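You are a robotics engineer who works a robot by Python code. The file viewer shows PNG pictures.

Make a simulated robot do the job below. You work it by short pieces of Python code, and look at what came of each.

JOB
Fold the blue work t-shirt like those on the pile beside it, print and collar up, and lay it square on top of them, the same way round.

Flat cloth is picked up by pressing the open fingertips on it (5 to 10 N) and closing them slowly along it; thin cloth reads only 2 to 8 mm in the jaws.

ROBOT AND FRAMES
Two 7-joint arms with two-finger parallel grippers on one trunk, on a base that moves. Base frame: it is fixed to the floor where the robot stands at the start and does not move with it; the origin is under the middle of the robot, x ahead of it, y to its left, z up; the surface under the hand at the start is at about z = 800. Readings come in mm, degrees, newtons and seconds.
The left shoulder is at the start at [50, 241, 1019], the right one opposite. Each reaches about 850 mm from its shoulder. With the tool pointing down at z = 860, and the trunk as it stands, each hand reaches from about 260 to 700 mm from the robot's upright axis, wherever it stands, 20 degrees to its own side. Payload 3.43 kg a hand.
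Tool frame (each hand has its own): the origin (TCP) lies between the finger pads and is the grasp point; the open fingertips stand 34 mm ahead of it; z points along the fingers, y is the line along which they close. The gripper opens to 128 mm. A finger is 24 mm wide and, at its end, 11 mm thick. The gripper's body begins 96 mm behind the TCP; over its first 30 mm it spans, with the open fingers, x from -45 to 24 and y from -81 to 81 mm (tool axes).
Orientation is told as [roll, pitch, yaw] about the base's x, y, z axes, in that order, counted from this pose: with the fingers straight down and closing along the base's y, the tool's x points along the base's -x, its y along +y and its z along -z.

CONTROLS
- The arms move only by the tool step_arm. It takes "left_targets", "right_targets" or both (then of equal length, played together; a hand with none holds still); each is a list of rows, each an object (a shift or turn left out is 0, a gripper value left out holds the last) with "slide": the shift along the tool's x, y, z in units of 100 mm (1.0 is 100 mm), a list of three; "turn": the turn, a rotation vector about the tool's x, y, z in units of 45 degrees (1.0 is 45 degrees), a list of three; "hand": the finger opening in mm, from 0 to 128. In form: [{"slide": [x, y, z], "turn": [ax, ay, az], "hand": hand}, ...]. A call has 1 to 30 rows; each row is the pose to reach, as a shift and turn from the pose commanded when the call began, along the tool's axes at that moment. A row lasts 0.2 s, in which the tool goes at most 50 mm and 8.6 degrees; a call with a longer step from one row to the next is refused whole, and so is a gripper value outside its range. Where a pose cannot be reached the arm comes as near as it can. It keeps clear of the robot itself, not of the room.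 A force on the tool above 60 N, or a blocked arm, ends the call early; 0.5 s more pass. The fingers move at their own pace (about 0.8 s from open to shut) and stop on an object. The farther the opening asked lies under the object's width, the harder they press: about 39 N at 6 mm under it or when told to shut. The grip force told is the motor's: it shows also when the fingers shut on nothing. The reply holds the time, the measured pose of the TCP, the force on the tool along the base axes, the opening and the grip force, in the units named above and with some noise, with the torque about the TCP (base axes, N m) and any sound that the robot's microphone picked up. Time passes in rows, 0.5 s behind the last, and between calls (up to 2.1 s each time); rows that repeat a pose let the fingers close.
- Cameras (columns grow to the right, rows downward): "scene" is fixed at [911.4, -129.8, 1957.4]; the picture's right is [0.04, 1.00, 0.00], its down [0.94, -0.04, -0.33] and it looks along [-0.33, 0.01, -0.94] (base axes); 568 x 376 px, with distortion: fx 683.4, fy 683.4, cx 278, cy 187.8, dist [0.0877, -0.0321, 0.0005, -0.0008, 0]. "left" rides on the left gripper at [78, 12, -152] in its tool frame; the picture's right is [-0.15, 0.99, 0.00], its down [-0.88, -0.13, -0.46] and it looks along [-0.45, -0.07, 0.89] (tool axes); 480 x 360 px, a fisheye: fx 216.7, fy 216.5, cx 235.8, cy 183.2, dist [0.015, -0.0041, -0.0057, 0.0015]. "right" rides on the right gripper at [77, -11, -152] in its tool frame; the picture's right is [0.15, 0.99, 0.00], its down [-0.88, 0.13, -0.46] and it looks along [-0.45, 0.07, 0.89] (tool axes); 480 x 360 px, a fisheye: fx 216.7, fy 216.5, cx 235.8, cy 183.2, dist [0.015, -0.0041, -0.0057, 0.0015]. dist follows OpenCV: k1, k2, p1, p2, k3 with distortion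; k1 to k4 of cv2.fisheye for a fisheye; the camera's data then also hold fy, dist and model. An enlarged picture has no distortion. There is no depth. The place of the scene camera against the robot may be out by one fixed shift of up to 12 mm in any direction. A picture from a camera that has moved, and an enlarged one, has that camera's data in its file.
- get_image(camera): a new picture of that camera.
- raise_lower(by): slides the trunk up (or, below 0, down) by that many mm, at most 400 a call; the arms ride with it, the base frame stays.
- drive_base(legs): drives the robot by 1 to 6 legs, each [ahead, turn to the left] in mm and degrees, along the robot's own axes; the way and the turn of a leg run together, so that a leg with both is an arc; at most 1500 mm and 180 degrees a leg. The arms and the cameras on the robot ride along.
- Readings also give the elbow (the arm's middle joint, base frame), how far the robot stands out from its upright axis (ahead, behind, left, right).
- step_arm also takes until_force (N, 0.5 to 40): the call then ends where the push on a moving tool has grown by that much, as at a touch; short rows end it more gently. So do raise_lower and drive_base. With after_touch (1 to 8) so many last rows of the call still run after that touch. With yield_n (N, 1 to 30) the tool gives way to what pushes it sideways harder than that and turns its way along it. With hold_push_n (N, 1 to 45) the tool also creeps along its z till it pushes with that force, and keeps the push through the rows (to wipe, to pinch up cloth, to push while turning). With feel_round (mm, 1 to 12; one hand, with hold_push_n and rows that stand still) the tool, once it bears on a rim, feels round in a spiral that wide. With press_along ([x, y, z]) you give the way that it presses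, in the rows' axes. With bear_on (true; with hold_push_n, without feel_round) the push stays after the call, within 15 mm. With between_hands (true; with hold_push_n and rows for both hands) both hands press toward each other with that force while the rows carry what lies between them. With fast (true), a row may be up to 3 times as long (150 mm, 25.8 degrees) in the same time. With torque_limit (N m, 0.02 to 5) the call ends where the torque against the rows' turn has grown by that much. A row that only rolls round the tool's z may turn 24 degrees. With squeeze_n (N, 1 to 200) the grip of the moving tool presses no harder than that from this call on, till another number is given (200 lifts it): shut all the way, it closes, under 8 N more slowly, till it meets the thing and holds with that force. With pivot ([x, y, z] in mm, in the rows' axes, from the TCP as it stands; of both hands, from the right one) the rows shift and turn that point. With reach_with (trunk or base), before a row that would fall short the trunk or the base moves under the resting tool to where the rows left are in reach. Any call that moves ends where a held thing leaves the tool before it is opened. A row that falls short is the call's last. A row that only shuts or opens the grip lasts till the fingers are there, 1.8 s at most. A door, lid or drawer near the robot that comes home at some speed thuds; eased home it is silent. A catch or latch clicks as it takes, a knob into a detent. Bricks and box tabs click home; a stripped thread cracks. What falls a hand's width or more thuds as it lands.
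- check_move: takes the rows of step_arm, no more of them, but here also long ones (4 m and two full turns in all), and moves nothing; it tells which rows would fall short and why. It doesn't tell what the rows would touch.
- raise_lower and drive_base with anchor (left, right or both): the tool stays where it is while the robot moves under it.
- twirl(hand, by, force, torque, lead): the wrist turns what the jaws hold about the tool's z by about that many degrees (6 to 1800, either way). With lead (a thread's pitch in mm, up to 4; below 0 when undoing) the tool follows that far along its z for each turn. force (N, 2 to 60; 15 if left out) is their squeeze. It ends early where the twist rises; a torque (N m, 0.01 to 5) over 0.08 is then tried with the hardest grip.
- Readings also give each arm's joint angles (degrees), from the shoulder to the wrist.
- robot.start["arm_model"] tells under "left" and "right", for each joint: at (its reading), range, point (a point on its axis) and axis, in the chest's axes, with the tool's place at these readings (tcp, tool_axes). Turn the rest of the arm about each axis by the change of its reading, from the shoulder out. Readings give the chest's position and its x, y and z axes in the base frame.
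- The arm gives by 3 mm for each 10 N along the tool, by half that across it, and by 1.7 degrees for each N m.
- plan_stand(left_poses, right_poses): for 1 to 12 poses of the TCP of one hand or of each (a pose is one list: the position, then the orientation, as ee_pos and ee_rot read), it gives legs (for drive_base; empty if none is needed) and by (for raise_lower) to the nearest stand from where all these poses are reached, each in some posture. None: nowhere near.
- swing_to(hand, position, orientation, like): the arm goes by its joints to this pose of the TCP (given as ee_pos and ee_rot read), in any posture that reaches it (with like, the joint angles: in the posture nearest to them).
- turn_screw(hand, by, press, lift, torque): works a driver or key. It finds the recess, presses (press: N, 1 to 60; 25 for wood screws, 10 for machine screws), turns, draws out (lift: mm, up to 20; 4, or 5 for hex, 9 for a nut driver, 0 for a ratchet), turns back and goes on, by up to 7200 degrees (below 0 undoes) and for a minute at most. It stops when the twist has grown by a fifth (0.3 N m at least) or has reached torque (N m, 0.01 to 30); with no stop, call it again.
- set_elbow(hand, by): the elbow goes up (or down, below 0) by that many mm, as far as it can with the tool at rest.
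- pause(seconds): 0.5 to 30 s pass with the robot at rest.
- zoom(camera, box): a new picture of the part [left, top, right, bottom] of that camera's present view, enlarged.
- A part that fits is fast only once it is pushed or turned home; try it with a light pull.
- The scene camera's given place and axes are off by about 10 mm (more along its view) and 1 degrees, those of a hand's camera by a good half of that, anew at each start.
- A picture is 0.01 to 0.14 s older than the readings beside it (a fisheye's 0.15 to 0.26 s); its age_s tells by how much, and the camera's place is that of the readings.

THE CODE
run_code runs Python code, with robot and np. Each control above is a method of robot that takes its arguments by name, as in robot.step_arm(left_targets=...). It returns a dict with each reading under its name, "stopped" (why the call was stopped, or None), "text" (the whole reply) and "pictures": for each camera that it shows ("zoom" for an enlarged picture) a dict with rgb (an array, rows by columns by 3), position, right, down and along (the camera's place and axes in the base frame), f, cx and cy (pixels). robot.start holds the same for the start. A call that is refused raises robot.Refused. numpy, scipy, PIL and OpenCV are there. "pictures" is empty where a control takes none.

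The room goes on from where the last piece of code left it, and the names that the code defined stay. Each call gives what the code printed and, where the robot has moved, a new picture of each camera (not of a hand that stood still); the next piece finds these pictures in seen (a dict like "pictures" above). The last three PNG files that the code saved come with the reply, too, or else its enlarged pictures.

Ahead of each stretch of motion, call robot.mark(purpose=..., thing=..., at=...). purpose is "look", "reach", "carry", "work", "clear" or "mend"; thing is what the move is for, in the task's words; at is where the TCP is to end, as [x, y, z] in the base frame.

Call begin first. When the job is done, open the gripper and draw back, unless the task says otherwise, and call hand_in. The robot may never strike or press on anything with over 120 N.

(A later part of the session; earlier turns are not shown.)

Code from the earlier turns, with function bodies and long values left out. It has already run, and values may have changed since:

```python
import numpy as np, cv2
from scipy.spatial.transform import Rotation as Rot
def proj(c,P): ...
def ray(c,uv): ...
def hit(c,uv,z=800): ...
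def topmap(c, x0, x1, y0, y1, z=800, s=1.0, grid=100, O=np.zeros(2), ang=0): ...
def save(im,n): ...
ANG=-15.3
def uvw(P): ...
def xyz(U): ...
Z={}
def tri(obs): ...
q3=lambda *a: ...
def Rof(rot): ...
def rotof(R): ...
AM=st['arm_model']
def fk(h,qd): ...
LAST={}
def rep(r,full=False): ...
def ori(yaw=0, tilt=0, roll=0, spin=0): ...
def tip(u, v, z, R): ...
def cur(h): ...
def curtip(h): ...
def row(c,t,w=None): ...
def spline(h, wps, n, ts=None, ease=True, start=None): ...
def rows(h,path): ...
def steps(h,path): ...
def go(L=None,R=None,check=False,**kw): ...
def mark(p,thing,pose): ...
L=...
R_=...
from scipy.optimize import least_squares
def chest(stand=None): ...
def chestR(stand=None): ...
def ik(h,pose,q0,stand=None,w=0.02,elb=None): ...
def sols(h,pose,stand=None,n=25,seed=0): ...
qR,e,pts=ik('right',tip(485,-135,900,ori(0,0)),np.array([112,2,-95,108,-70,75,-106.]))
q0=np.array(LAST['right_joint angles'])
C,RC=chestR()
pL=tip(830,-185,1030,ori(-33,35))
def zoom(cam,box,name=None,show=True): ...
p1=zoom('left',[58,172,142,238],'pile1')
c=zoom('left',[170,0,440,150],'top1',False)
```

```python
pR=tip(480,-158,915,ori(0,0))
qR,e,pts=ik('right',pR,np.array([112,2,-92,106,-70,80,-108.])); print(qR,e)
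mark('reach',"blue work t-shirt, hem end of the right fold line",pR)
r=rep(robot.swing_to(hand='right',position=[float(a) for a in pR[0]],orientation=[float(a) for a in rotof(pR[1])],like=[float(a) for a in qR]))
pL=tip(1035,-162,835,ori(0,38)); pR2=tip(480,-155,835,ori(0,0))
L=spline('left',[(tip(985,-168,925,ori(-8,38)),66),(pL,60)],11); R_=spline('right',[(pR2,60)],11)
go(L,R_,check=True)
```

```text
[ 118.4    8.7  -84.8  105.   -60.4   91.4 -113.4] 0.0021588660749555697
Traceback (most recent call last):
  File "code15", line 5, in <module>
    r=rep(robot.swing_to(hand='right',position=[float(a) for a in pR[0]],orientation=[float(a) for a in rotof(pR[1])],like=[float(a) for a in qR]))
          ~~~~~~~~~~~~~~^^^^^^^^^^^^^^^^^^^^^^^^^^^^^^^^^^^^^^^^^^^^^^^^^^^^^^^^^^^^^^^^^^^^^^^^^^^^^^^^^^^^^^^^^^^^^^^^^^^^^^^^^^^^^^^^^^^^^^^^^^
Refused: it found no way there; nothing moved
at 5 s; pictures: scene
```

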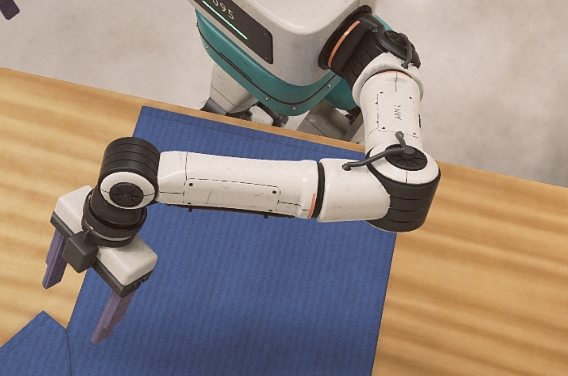

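```python
for a in [(480,-158,915,0,0,0),(480,-158,803,0,0,0),(480,-158,803,0,-15,0),(500,-158,915,0,-15,0),(480,-250,950,-15,0,0),(480,-330,980,-25,0,0),(480,20,965,0,0,35),(480,20,965,0,-15,35)]:
    print(a); r=robot.check_move(right_targets=rows('right',[(tip(*a[:3],ori(*a[3:])),None)])); print('   ',r['text'])
```

```text
(480, -158, 915, 0, 0, 0)
    right hand would fall short: row 1 (row 1: joint 2 at its end (1 is at the shoulder); short by 147.0 mm and 13.0 degrees; another posture of the arm reaches the last pose; with reach_with the robot looks for a place from which the rows are in reach)
(480, -158, 803, 0, 0, 0)
    right hand would fall short: row 1 (row 1: joint 2 at its end (1 is at the shoulder); short by 157.0 mm and 12.0 degrees; another posture of the arm reaches the last pose; with reach_with the robot looks for a place from which the rows are in reach)
(480, -158, 803, 0, -15, 0)
    right hand would fall short: row 1 (row 1: joint 1, 2 at its end (1 is at the shoulder); short by 190.0 mm and 16.0 degrees; another posture of the arm reaches the last pose; with reach_with the robot looks for a place from which the rows are in reach)
(500, -158, 915, 0, -15, 0)
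    right hand would fall short: row 1 (row 1: joint 2 at its end (1 is at the shoulder); short by 190.0 mm and 18.0 degrees; another posture of the arm reaches the last pose; with reach_with the robot looks for a place from which the rows are in reach)
(480, -250, 950, -15, 0, 0)
    right hand would fall short: row 1 (row 1: joint 2 at its end (1 is at the shoulder); short by 68.0 mm and 5.0 degrees; another posture of the arm reaches the last pose; with reach_with the robot looks for a place from which the rows are in reach)
(480, -330, 980, -25, 0, 0)
    right hand would fall short: row 1 (row 1: joint 2 at its end (1 is at the shoulder); short by 12.0 mm and 1.0 degrees; another posture of the arm reaches the last pose; with reach_with the robot looks for a place from which the rows are in reach)
(480, 20, 965, 0, 0, 35)
    right hand would fall short: row 1 (row 1: joint 2 at its end (1 is at the shoulder); short by 209.0 mm and 20.0 degrees; another posture of the arm reaches the last pose; with reach_with the robot looks for a place from which the rows are in reach)
(480, 20, 965, 0, -15, 35)
    right hand would fall short: row 1 (row 1: joint 2 at its end (1 is at the shoulder); short by 249.0 mm and 26.0 degrees; another posture of the arm reaches the last pose; with reach_with the robot looks for a place from which the rows are in reach)
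at 5 s; pictures: scene
```

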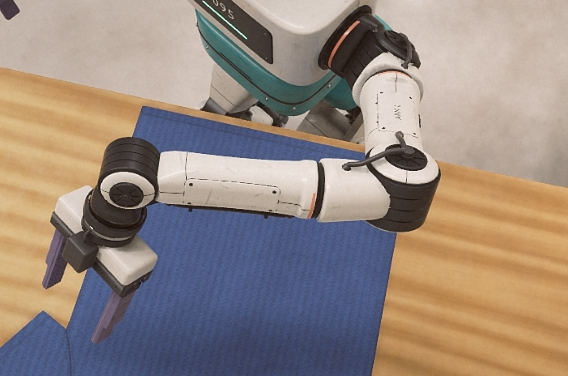

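```python
pL=tip(1035,-162,850,ori(0,38))
L=spline('left',[(tip(980,-168,935,ori(-9,38)),68),(pL,60)],10)
r=go(L,check=True)
if 'left hand would fall short' not in r or not r['left hand would fall short']:
    mark('reach',"blue work t-shirt, shoulder end of the right fold line",pL)
    go(L)
    for a in [(480,-158,915,0),(490,-200,930,-5),(490,-260,950,-12),(480,-330,970,-20)]:
        pR=tip(*a[:3],ori(a[3],0))
        qR,e,pts=ik('right',pR,np.array([108,8,-85,106,-70,85,-108.])); print(a,qR,e)
        mark('reach',"blue work t-shirt, hem end of the right fold line",pR)
        try:
            r=rep(robot.swing_to(hand='right',position=[float(a) for a in pR[0]],orientation=[float(a) for a in rotof(pR[1])],like=[float(a) for a in qR])); break
        except robot.Refused as ex: print('refused',ex)
```

```text
L step (np.float64(34.3), np.float64(4.6))
every row is in reach
L step (np.float64(34.3), np.float64(4.6))
t 7.5 stopped: None
  left uvw [1015.8 -162.8  877.7] rot [-0.2, -38.1, -15.3] F [-1.7, -0.5, 1.7] w 60.0 0.1 q [104.6, 16.7, -120.5, 41.5, -93.8, 61.9, -119.2] elb [ 668.   59. 1085.]
  right uvw [ 380.1 -478.6 1060.4] rot [0.2, -0.1, -46.6] F [-0.4, 0.0, 1.5] w 128.1 0.0 q [-16.5, 134.8, 42.5, 97.2, -44.5, 99.3, -145.4] elb [  85. -483. 1233.]
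  base [210.5 -27.4] -31.3 chest z 1018.5
  >> ["left joints allow a turn about the tool's z of: [50.0, -290.0]"]
(480, -158, 915, 0) [ 114.5    8.3  -81.   105.   -63.3   95.  -111.5] 0.0018225472706249093
refused it found no way there; nothing moved
(490, -200, 930, -5) [ 115.    13.9  -81.4  103.3  -62.8   97.8 -113.2] 0.0021221642333001545
refused it found no way there; nothing moved
(490, -260, 950, -12) [ 116.    22.3  -81.6  102.1  -62.1  101.7 -114.7] 0.002512735892522779
refused it found no way there; nothing moved
(480, -330, 970, -20) [ 117.2   31.5  -82.2  100.3  -62.2  106.4 -116.9] 0.00312368790305455
refused it found no way there; nothing moved
at 7 s; pictures: scene, left
```

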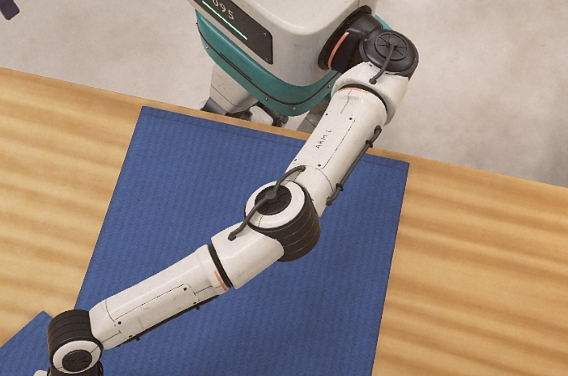

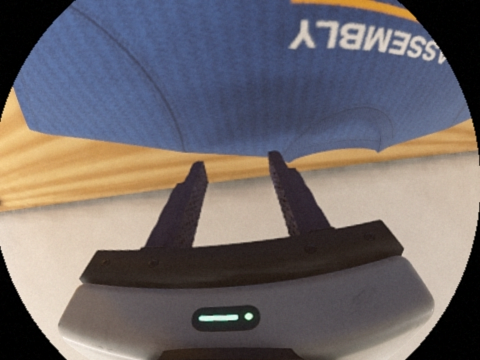

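```python
S3=dict(seen)
for a in [(480,-158,915,0),(500,-200,980,-10),(490,-260,1030,-20)]:
    pR=tip(*a[:3],ori(a[3],0))
    mark('reach',"blue work t-shirt, hem end of the right fold line",pR)
    try:
        r=rep(robot.swing_to(hand='right',position=[float(a) for a in pR[0]],orientation=[float(a) for a in rotof(pR[1])])); break
    except robot.Refused as ex: print(a,'refused',ex)
save(topmap(S3['left'],850,1200,-450,150,s=2.4,ang=ANG,grid=50),'t1.png')
```

```text
(480, -158, 915, 0) refused it found no way there; nothing moved
(500, -200, 980, -10) refused it found no way there; nothing moved
(490, -260, 1030, -20) refused it found no way there; nothing moved
at 7 s; pictures: scene, t1.png
```

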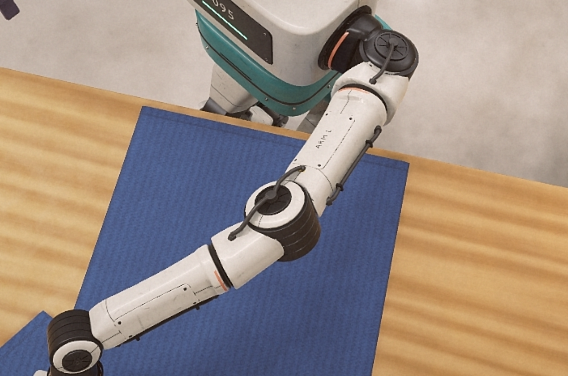

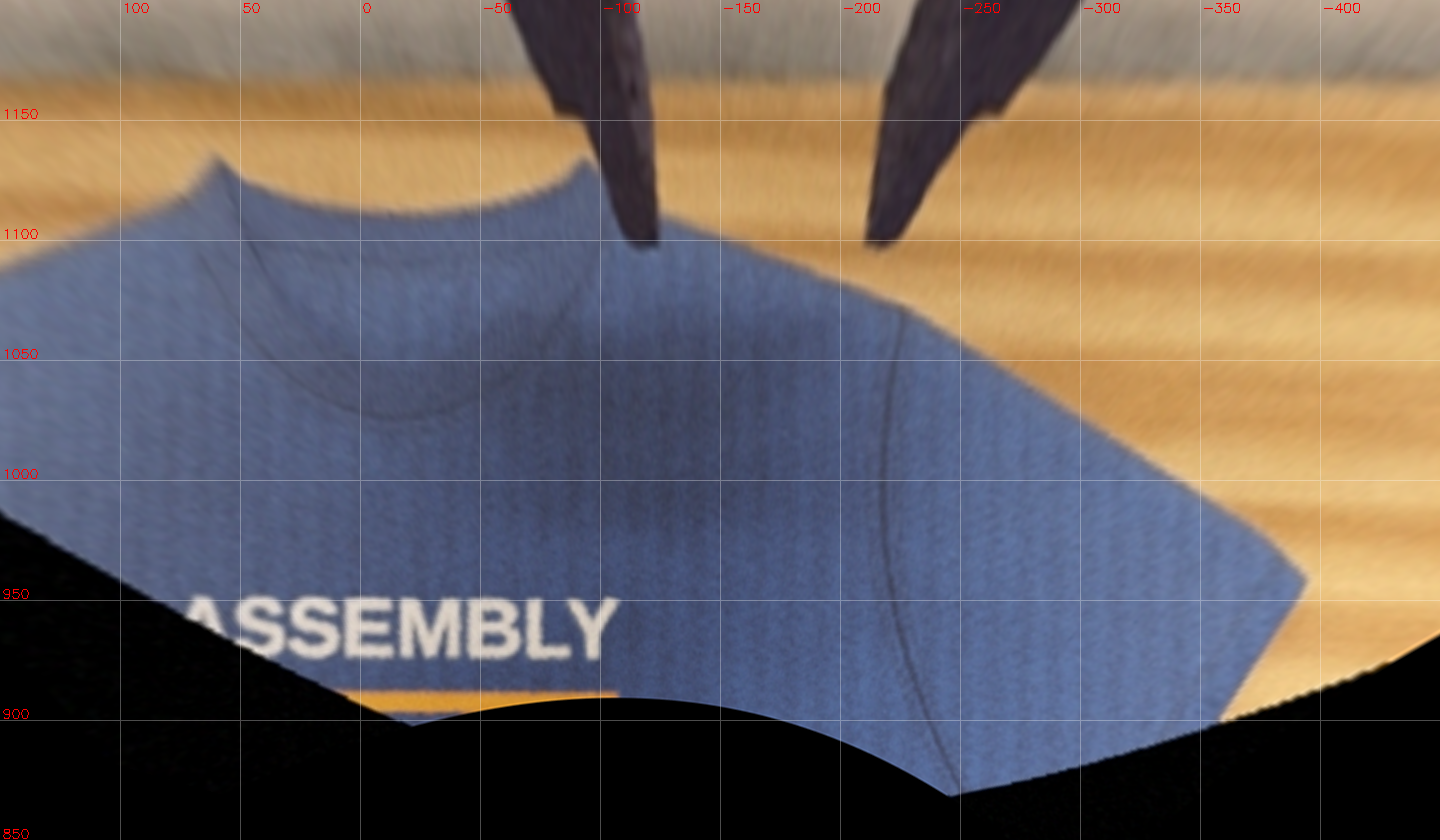

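```python
try:
    r=rep(robot.swing_to(hand='right',position=LAST['right_ee_pos'],orientation=LAST['right_ee_rot'],like=LAST['right_joint angles']))
except robot.Refused as ex: print('refused',ex)
```

```text
t 7.8 stopped: None
  left uvw [1015.6 -162.8  877.7] rot [-0.1, -38.1, -15.4] F [-1.5, -0.2, 1.7] w 60.0 0.1 q [104.7, 16.7, -120.5, 41.8, -93.9, 61.9, -119.1] elb [ 668.   59. 1085.]
  right uvw [ 380.1 -478.6 1060.3] rot [0.2, -0.1, -46.6] F [-0.6, 0.1, 1.3] w 128.1 0.0 q [-16.5, 134.8, 42.5, 97.2, -44.5, 99.3, -145.4] elb [  85. -483. 1233.]
  base [210.5 -27.4] -31.3 chest z 1018.5
at 8 s; pictures: scene
```

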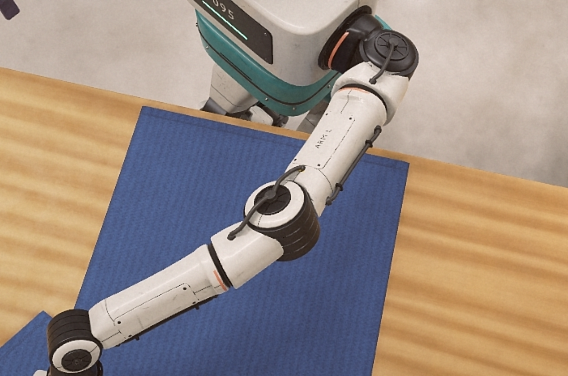

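```python
def swingdev(h,q0,q1):
    C,RC=chestR(); S=np.linspace(0,1,21); F=[fk(h,q0+(q1-q0)*s) for s in S]; P=np.array([f[0] for f in F])
    lin=P[0]+S[:,None]*(P[-1]-P[0]); d=P[-1]-P[0]; t=np.clip((P-P[0])@d/(d@d),0,1)
    return dict(tm=round(np.linalg.norm(P-lin,axis=1).max()),seg=round(np.linalg.norm(P-P[0]-t[:,None]*d,axis=1).max()),sink=round(min(P[0,2],P[-1,2])-P[:,2].min()),tilt=round(max(np.degrees(np.arccos(-f[1][2,2])) for f in F)),minx=round(P[:,0].min()))
q0=np.array(LAST['right_joint angles'])
for a in [(480,-158,915,0),(480,-158,850,0),(490,-260,950,-12),(480,-330,970,-20),(490,-260,1030,-20),(460,-450,950,-25)]:
    pR=tip(*a[:3],ori(a[3],0)); print(a)
    for g in [[90,5,-70,106,-85,105,-100],[110,8,-85,106,-70,85,-108.],[135,8,-100,106,-45,75,-120],[160,8,-120,106,-20,60,-140]]:
        q,e,pts=ik('right',pR,np.array(g,float)); print('  ',q.round(),round(e),swingdev('right',q0,q))
```

```text
(480, -158, 915, 0)
code20:5: RuntimeWarning: invalid value encountered in arccos
  return dict(tm=round(np.linalg.norm(P-lin,axis=1).max()),seg=round(np.linalg.norm(P-P[0]-t[:,None]*d,axis=1).max()),sink=round(min(P[0,2],P[-1,2])-P[:,2].min()),tilt=round(max(np.degrees(np.arccos(-f[1][2,2])) for f in F)),minx=round(P[:,0].min()))
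   [  97.    3.  -64.  105.  -76.  113. -105.] 0 {'tm': 224, 'seg': 143, 'sink': 28, 'tilt': 43, 'minx': 297}
   [ 115.    8.  -82.  105.  -63.   95. -112.] 0 {'tm': 204, 'seg': 118, 'sink': 0, 'tilt': 49, 'minx': 297}
   [ 135.    8. -101.  105.  -47.   78. -124.] 0 {'tm': 181, 'seg': 99, 'sink': 0, 'tilt': 58, 'minx': 292}
   [ 156.    0. -120.  105.  -23.   64. -144.] 0 {'tm': 154, 'seg': 117, 'sink': 0, 'tilt': 69, 'minx': 257}
(480, -158, 850, 0)
   [  90.    5.  -71.  110.  -83.  108. -105.] 0 {'tm': 225, 'seg': 168, 'sink': 9, 'tilt': 39, 'minx': 297}
   [ 110.    8.  -88.  110.  -70.   88. -109.] 0 {'tm': 202, 'seg': 131, 'sink': 0, 'tilt': 46, 'minx': 297}
   [ 131.    6. -106.  110.  -53.   69. -120.] 0 {'tm': 178, 'seg': 103, 'sink': 0, 'tilt': 57, 'minx': 289}
   [ 152.   -4. -124.  110.  -26.   53. -141.] 0 {'tm': 159, 'seg': 152, 'sink': 0, 'tilt': 71, 'minx': 242}
(490, -260, 950, -12)
   [ 103.   19.  -66.  102.  -71.  114. -109.] 0 {'tm': 209, 'seg': 141, 'sink': 38, 'tilt': 39, 'minx': 341}
   [ 116.   22.  -82.  102.  -62.  101. -115.] 0 {'tm': 196, 'seg': 128, 'sink': 16, 'tilt': 44, 'minx': 347}
   [ 137.   21. -106.  102.  -47.   85. -126.] 0 {'tm': 175, 'seg': 112, 'sink': 0, 'tilt': 52, 'minx': 352}
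   [ 157.   10. -130.  102.  -25.   72. -145.] 0 {'tm': 149, 'seg': 95, 'sink': 1, 'tilt': 63, 'minx': 323}
(480, -330, 970, -20)
   [ 108.   30.  -70.  100.  -68.  114. -113.] 0 {'tm': 198, 'seg': 143, 'sink': 44, 'tilt': 37, 'minx': 337}
   [ 118.   32.  -83.  100.  -62.  106. -117.] 0 {'tm': 190, 'seg': 136, 'sink': 34, 'tilt': 40, 'minx': 341}
   [ 138.   30. -109.  100.  -48.   91. -128.] 0 {'tm': 171, 'seg': 123, 'sink': 16, 'tilt': 48, 'minx': 346}
   [ 159.   17. -137.  100.  -28.   77. -146.] 0 {'tm': 146, 'seg': 106, 'sink': 11, 'tilt': 60, 'minx': 350}
(490, -260, 1030, -20)
   [ 119.   18.  -72.   90.  -60.  114. -108.] 0 {'tm': 211, 'seg': 133, 'sink': 63, 'tilt': 46, 'minx': 342}
   [ 124.   19.  -79.   90.  -56.  110. -111.] 0 {'tm': 206, 'seg': 129, 'sink': 57, 'tilt': 48, 'minx': 344}
   [ 142.   19. -103.   90.  -41.   96. -123.] 0 {'tm': 187, 'seg': 118, 'sink': 40, 'tilt': 55, 'minx': 347}
   [ 161.   10. -129.   90.  -21.   85. -141.] 0 {'tm': 163, 'seg': 103, 'sink': 27, 'tilt': 64, 'minx': 337}
(460, -450, 950, -25)
   [ 107.   45.  -76.   98.  -73.  114. -129.] 0 {'tm': 190, 'seg': 169, 'sink': 42, 'tilt': 29, 'minx': 333}
   [ 115.   46.  -87.   98.  -69.  109. -131.] 0 {'tm': 186, 'seg': 166, 'sink': 39, 'tilt': 32, 'minx': 335}
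   [ 137.   43. -116.   98.  -57.   94. -138.] 0 {'tm': 171, 'seg': 153, 'sink': 34, 'tilt': 40, 'minx': 341}
   [ 156.   30. -146.   98.  -38.   79. -152.] 0 {'tm': 146, 'seg': 132, 'sink': 33, 'tilt': 52, 'minx': 349}
at 8 s; pictures: none, as the robot has not moved
```

```python
done=False
for a,g in [((480,-158,900,0),[135,8,-100,106,-45,75,-120]),((480,-158,900,0),[155,0,-120,106,-25,60,-140]),((490,-260,920,-12),[137,21,-106,102,-47,85,-126]),((480,-330,920,-20),[125,32,-95,100,-58,98,-120]),((460,-450,920,-25),[115,46,-87,98,-69,109,-131]),((460,-450,920,-25),[137,43,-116,98,-57,94,-138])]:
    pR=tip(*a[:3],ori(a[3],0)); q,e,pts=ik('right',pR,np.array(g,float)); print(a,q.round(),swingdev('right',q0,q))
    mark('reach',"blue work t-shirt, hem end of the right fold line",pR)
    try:
        r=rep(robot.swing_to(hand='right',position=[float(a) for a in pR[0]],orientation=[float(a) for a in rotof(pR[1])],like=[float(a) for a in q])); done=True; break
    except robot.Refused as ex: print('refused',ex)
```

```text
(480, -158, 900, 0) [ 134.    8. -102.  106.  -48.   76. -123.] {'tm': 180, 'seg': 99, 'sink': 0, 'tilt': 58, 'minx': 292}
refused it found no way there; nothing moved
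(480, -158, 900, 0) [ 154.   -0. -120.  106.  -25.   62. -142.] {'tm': 154, 'seg': 121, 'sink': 0, 'tilt': 69, 'minx': 257}
refused it found no way there; nothing moved
(490, -260, 920, -12) [ 135.   21. -108.  106.  -50.   81. -125.] {'tm': 173, 'seg': 112, 'sink': 0, 'tilt': 51, 'minx': 353}
refused it found no way there; nothing moved
(480, -330, 920, -20) [ 122.   33.  -96.  106.  -61.   94. -119.] {'tm': 179, 'seg': 133, 'sink': 2, 'tilt': 40, 'minx': 346}
refused it found no way there; nothing moved
(460, -450, 920, -25) [ 113.   48.  -88.  101.  -71.  105. -130.] {'tm': 184, 'seg': 168, 'sink': 27, 'tilt': 30, 'minx': 337}
t 12.7 stopped: None
  left uvw [1015.6 -162.7  877.6] rot [-0.1, -38.1, -15.4] F [-0.6, -1.2, 1.6] w 60.0 0.0 q [105.1, 16.5, -121.6, 41.7, -92.8, 61.6, -119.1] elb [ 667.   59. 1086.]
  right uvw [ 460.4 -450.1  954.1] rot [-0.1, -0.1, -40.5] F [-0.3, 0.4, 1.3] w 128.1 0.0 q [110.6, 47.7, -85.1, 100.9, -72.0, 106.7, -129.6] elb [ 194. -554. 1098.]
  base [210.5 -27.4] -31.3 chest z 1017.5
at 13 s; pictures: scene, right
```

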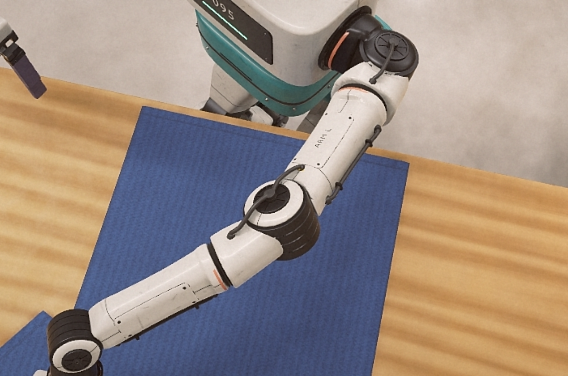

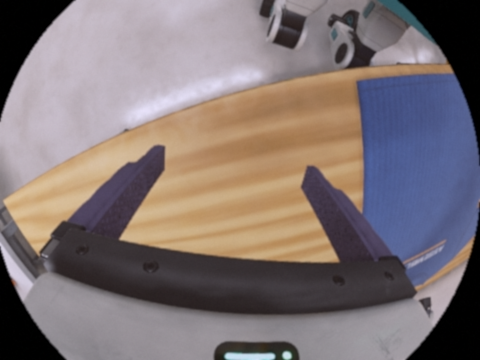

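```python
S4=dict(seen)
save(np.hstack([topmap(S4['right'],350,900,-400,100,s=1.6,ang=ANG,grid=50),topmap(S4['scene'],350,900,-400,100,s=1.6,ang=ANG,grid=50)]),'t1.png')
vF,vN=-158,-153
Lk=[(1035,vF,850,0),(1035,vF,803,0),(1035,vF+28,803,0),(1037,vF+28+80,885,0),(1037,vF+28+165,960,0),(1037,vF+28+110,890,0),(1037,vF+14,808,0)]
Rk=[(480,vN,850,0),(480,vN,803,0),(480,vN+28,803,0),(478,vN+28+80,885,18),(478,vN+28+165,960,35),(478,vN+28+110,890,30),(478,vN+14,808,15)]
L=[(tip(*a[:3],ori(0,38,a[3])),None) for a in Lk]; R_=[(tip(*a[:3],ori(0,0,a[3])),None) for a in Rk]
r=go(L,R_,check=True)
```

```text
L step (np.float64(148.7), np.float64(0.2))
R step (np.float64(305.9), np.float64(25.2))
every row is in reach
at 13 s; pictures: scene, t1.png
```

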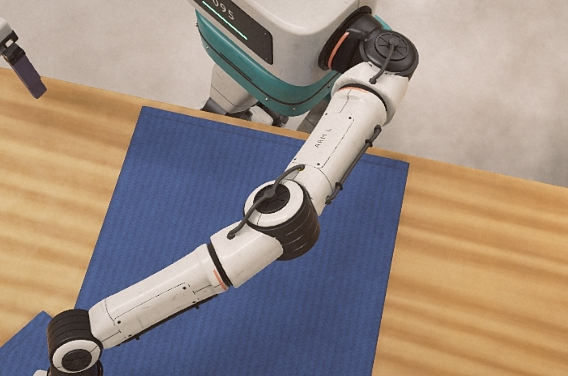

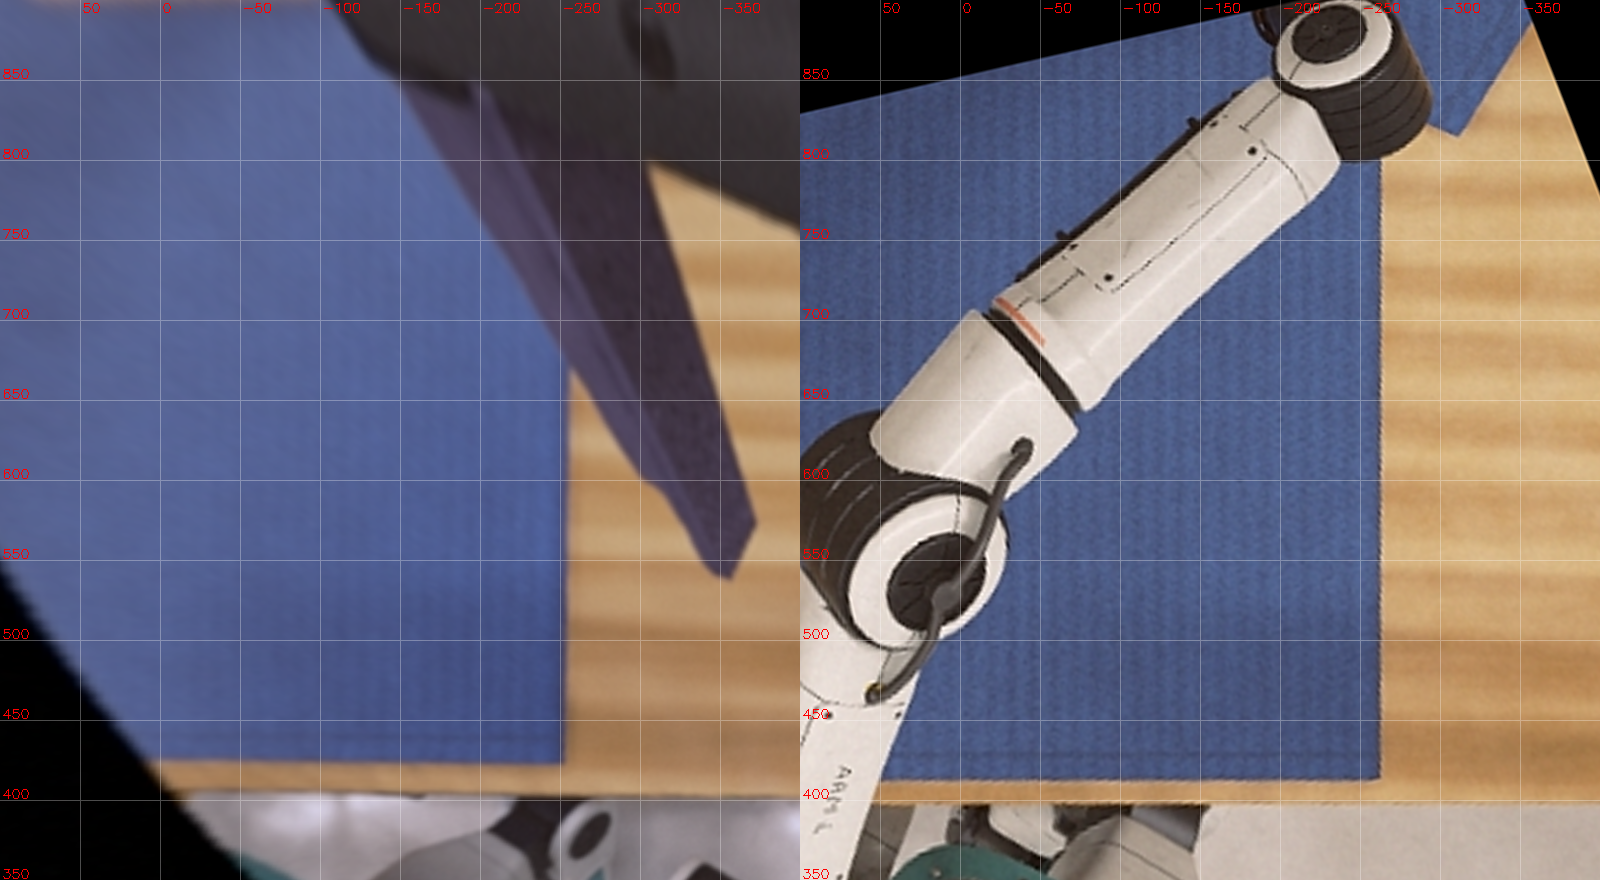

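```python
vF,vN=-158,-151
pL=tip(1025,vF,824,ori(0,38)); pR=tip(480,vN,817,ori(0,0))
mark('reach',"blue work t-shirt, right fold line",pR)
go(spline('left',[(pL,60)],12),spline('right',[(tip(478,-215,880,ori(-4,0)),70),(pR,60)],12))
still=lambda n,w=None:[dict(slide=[0,0,0],turn=[0,0,0],**({} if w is None else {'hand':w})) for i in range(n)]
r=rep(robot.step_arm(left_targets=still(8),right_targets=still(8),hold_push_n=7))
print(curtip('left'),curtip('right'))
```

```text
L step (np.float64(3.1), np.float64(0.0))
R step (np.float64(33.7), np.float64(3.1))
t 15.6 stopped: None
  left uvw [1004.  -158.4  850.7] rot [-0.1, -38.2, -15.4] F [-1.6, -1.2, 1.3] w 60.0 0.0 q [105.0, 19.3, -123.6, 49.6, -95.8, 59.5, -112.5] elb [ 672.   73. 1085.]
  right uvw [ 478.4 -150.5  851.8] rot [-0.1, 0.0, -15.0] F [0.1, -0.8, -0.9] w 60.0 0.1 q [106.8, 6.9, -90.6, 111.9, -74.0, 85.2, -107.3] elb [ 373. -431. 1108.]
  base [210.5 -27.4] -31.3 chest z 1018.4
  >> ["left joints allow a turn about the tool's z of: [60.0, -280.0]", "right joints allow a turn about the tool's z of: [320.0, -60.0]"]
t 17.5 stopped: None
  left uvw [1010.2 -158.4  843.1] rot [-0.1, -38.2, -15.4] F [-2.5, -0.4, 0.7] w 60.0 0.1 q [103.4, 18.5, -123.3, 46.8, -95.6, 58.7, -113.9] elb [ 672.   68. 1077.]
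  right uvw [ 478.5 -150.4  837. ] rot [0.0, -0.1, -15.0] F [-1.5, -2.2, 7.8] w 60.0 0.0 q [105.3, 6.8, -92.2, 112.6, -76.1, 83.9, -106.8] elb [ 375. -431. 1100.]
  base [210.5 -27.4] -31.3 chest z 1018.5
  >> ["left joints allow a turn about the tool's z of: [50.0, -290.0]", "right joints allow a turn about the tool's z of: [320.0, -60.0]"]
[1031.2 -158.4  816.4] [ 478.6 -150.4  803. ]
at 18 s; pictures: scene, right, left
```

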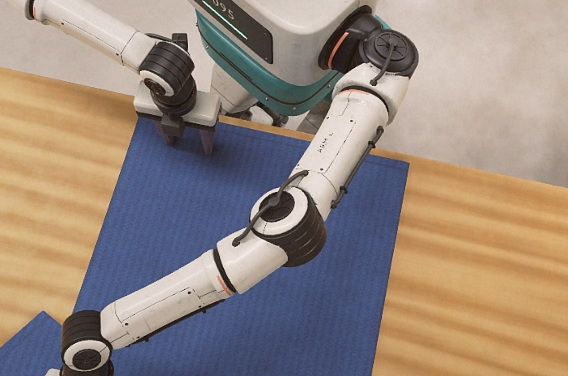

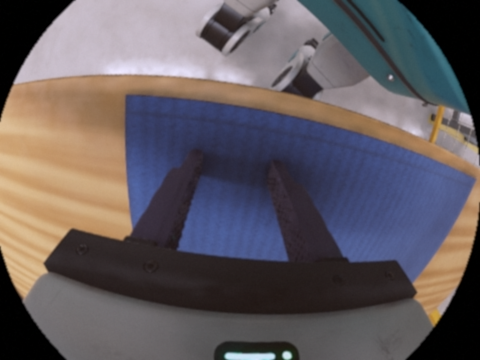

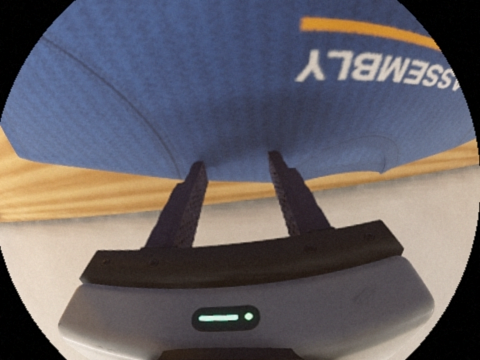

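```python
r=rep(robot.step_arm(left_targets=still(7),hold_push_n=8))
print(curtip('left'),curtip('right'))
```

```text
t 19.3 stopped: None
  left uvw [1014.8 -158.1  837.2] rot [-0.2, -38.2, -15.4] F [-5.0, -0.4, 3.5] w 60.0 0.0 q [102.1, 17.9, -123.0, 44.6, -95.3, 57.9, -115.1] elb [ 672.   65. 1071.]
  right uvw [ 478.4 -150.4  837. ] rot [0.0, -0.2, -15.0] F [-0.8, -2.1, 6.7] w 60.0 0.0 q [105.3, 6.8, -92.2, 112.6, -76.1, 83.9, -106.8] elb [ 375. -431. 1100.]
  base [210.5 -27.4] -31.3 chest z 1018.4
  >> ["left joints allow a turn about the tool's z of: [50.0, -290.0]"]
[1035.8 -158.3  810.5] [ 478.6 -150.4  803. ]
at 19 s; pictures: scene, left
```

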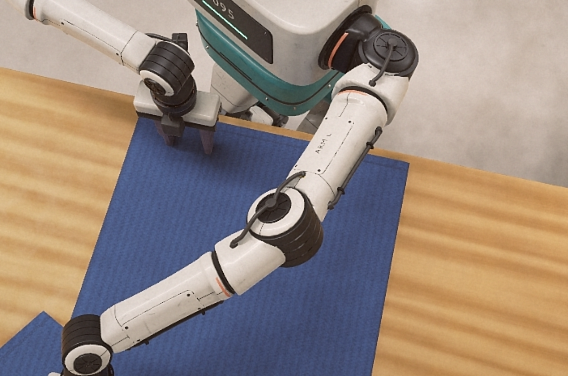

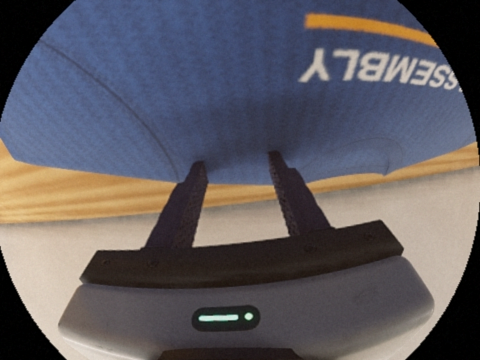

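```python
def pinchrows(w0,sgn,pre=4,n=11):
    out=still(pre,w0)
    for w in np.linspace(w0,0,n+1)[1:]:
        out.append(dict(slide=[0,float(sgn*min(w0-w,w0-5)/2/100),0],turn=[0,0,0],hand=float(w)))
    return out+[dict(out[-1])]*2
mark('work',"blue work t-shirt, pinch the right fold line",tip(480,vN+27,803,ori()))
r=rep(robot.step_arm(left_targets=pinchrows(60,1),right_targets=pinchrows(60,1),hold_push_n=8.5))
print(curtip('left'),curtip('right'))
```

```text
t 27.9 stopped: None
  left uvw [1018.5 -133.1  836.9] rot [-0.2, -38.3, -15.4] F [-2.5, -1.7, 8.2] w 5.3 8.7 q [103.6, 22.4, -123.7, 49.8, -96.7, 56.9, -114.1] elb [ 678.   89. 1076.]
  right uvw [ 478.7 -124.4  836.9] rot [-0.2, -0.2, -15.0] F [-2.4, -4.9, 9.9] w 4.6 7.6 q [105.4, 1.9, -91.6, 110.3, -76.0, 83.9, -104.2] elb [ 389. -409. 1100.]
  base [210.5 -27.4] -31.3 chest z 1018.5
  >> ["left joints allow a turn about the tool's z of: [50.0, -290.0]", "right joints allow a turn about the tool's z of: [310.0, -70.0]"]
[1039.6 -133.2  810.2] [ 478.8 -124.5  802.9]
at 28 s; pictures: scene, right, left
```

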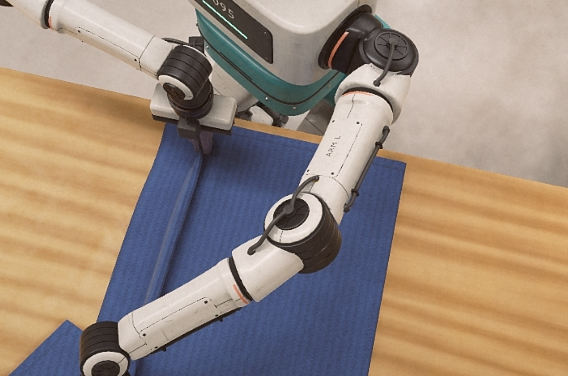

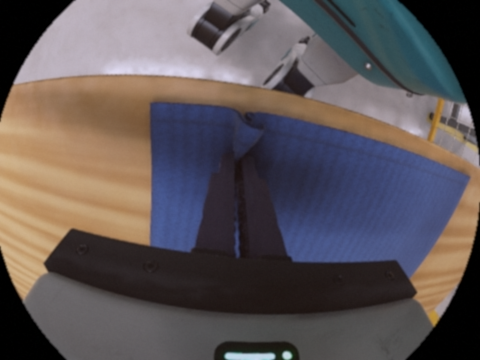

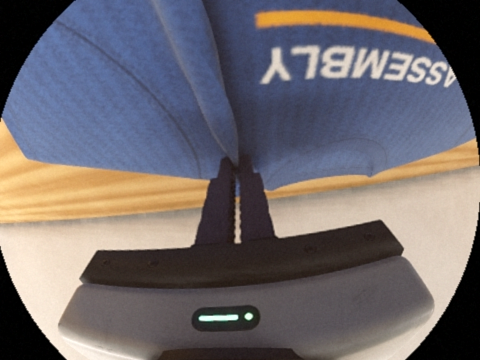

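```python
c=zoom('right',[170,80,310,200],'z1'); c=zoom('left',[160,60,320,220],'z2'); c=zoom('scene',[40,110,300,376],'z3')
```

```text
3.06 times; it has an f, cx and cy of its own
2.54 times; it has an f, cx and cy of its own
1.42 times; it has an f, cx and cy of its own
at 28 s; pictures: z1.png, z2.png, z3.png
```

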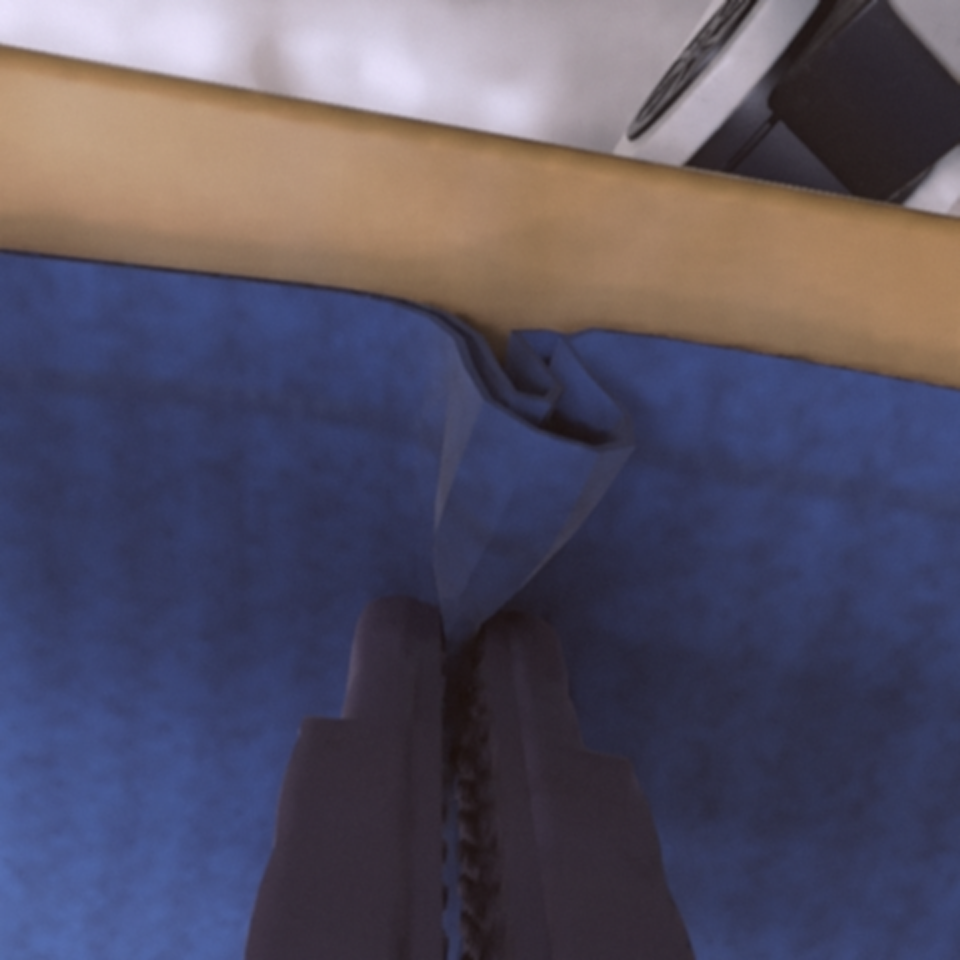

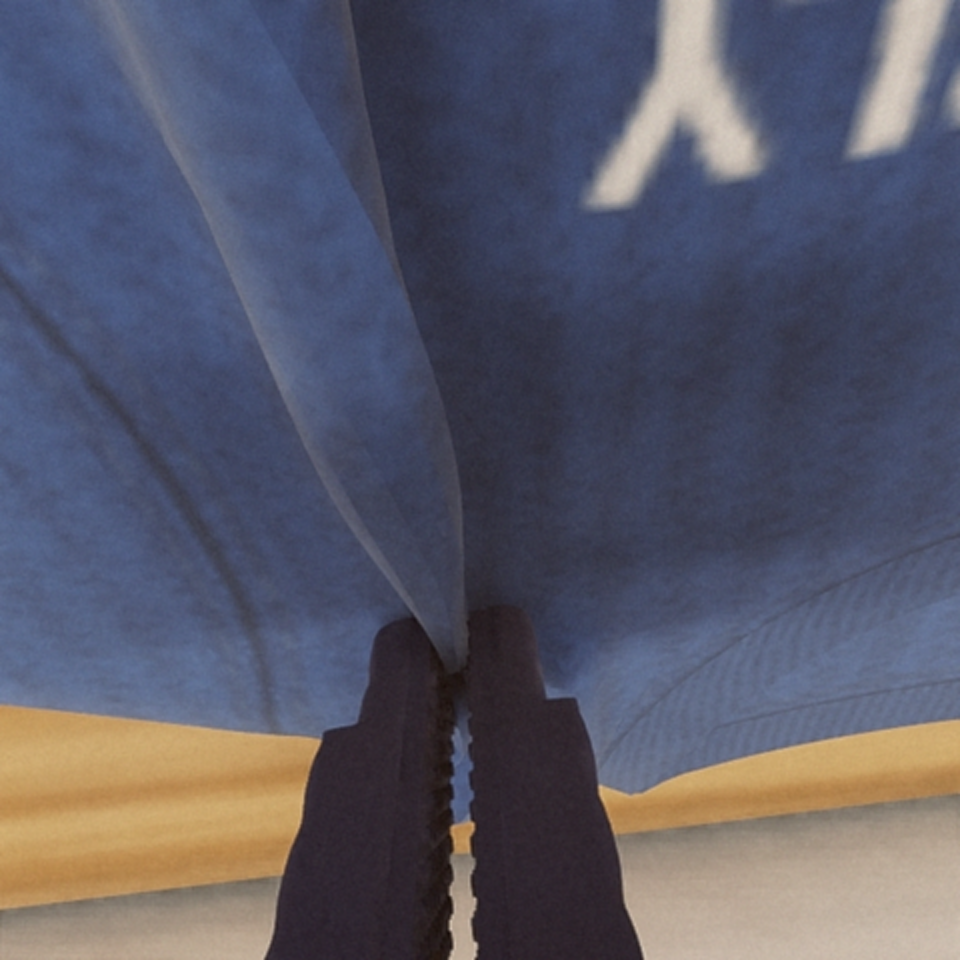

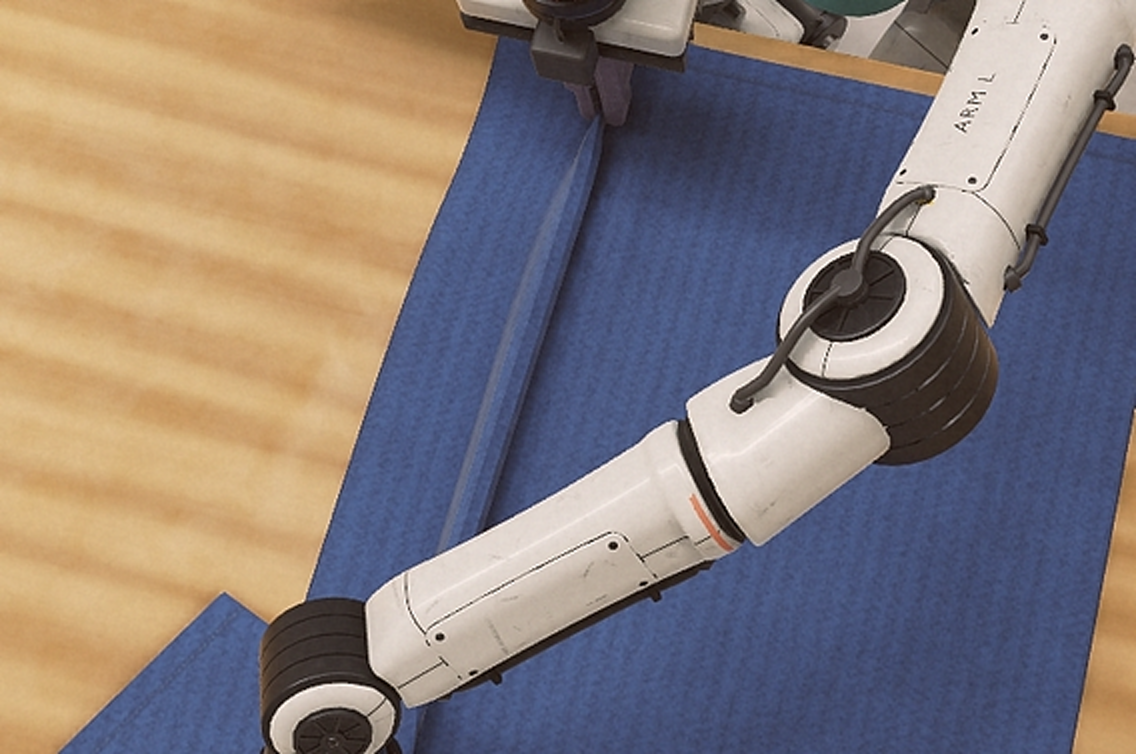

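```python
a=curtip('left'); b=curtip('right')
A0,B0=a.copy(),b.copy()
def off(p,du,dv,dz,R): return tip(p[0]+du,p[1]+dv,p[2]+dz,R)
L=spline('left',[(off(a,0,10,28,ori(0,38)),0),(off(a,1,95,130,ori(0,38,8)),0),(off(a,2,185,235,ori(0,38,15)),0)],16)
R_=spline('right',[(off(b,0,10,28,ori(0,0,3)),0),(off(b,-1,95,132,ori(0,0,22)),0),(off(b,-2,185,240,ori(0,0,40)),0)],16)
L=[(p,0) for p,w in L]; R_=[(p,0) for p,w in R_]
r=go(L,R_,check=True)
if r['text'].startswith('every'):
    mark('work',"blue work t-shirt, fold the right side under",R_[-1][0]); go(L,R_)
```

```text
L step (np.float64(23.8), np.float64(1.8))
R step (np.float64(22.8), np.float64(3.5))
every row is in reach
L step (np.float64(23.8), np.float64(1.8))
R step (np.float64(22.8), np.float64(3.5))
t 31.6 stopped: None
  left uvw [1021.5   47.2 1064.7] rot [18.7, -36.2, -26.6] F [-3.0, -0.9, 0.5] w 4.9 6.5 q [127.9, 34.8, -123.2, 50.7, -95.0, 81.1, -144.9] elb [ 647.  178. 1172.]
  right uvw [ 477.9   38.8 1065.5] rot [40.4, 0.3, -15.6] F [-1.3, -3.7, 0.6] w 4.2 6.7 q [108.2, -4.4, -62.9, 94.7, -59.1, 73.2, -102.5] elb [ 396. -377. 1123.]
  base [210.5 -27.4] -31.3 chest z 1018.7
  >> ["left joints allow a turn about the tool's z of: [20.0, -310.0]", "right joints allow a turn about the tool's z of: [270.0, -70.0]"]
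at 32 s; pictures: scene, right, left
```

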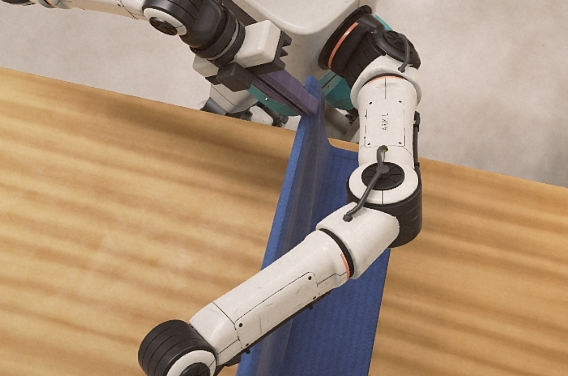

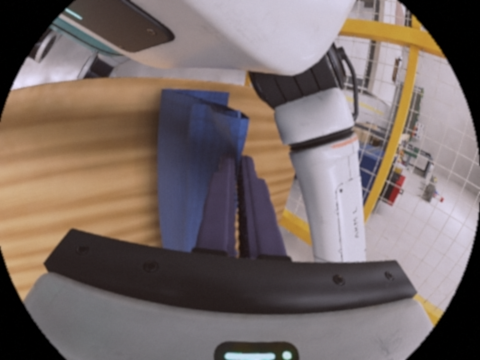

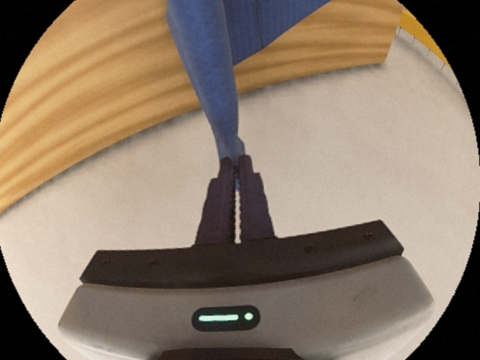

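```python
S5=dict(seen)
c=zoom('right',[110,60,300,260],'z1'); c=zoom('left',[90,0,360,170],'z2'); c=zoom('scene',[180,60,480,376],'z3')
```

```text
1.93 times; it has an f, cx and cy of its own
1.08 times; it has an f, cx and cy of its own
1.20 times; it has an f, cx and cy of its own
at 33 s; pictures: z1.png, z2.png, z3.png
```

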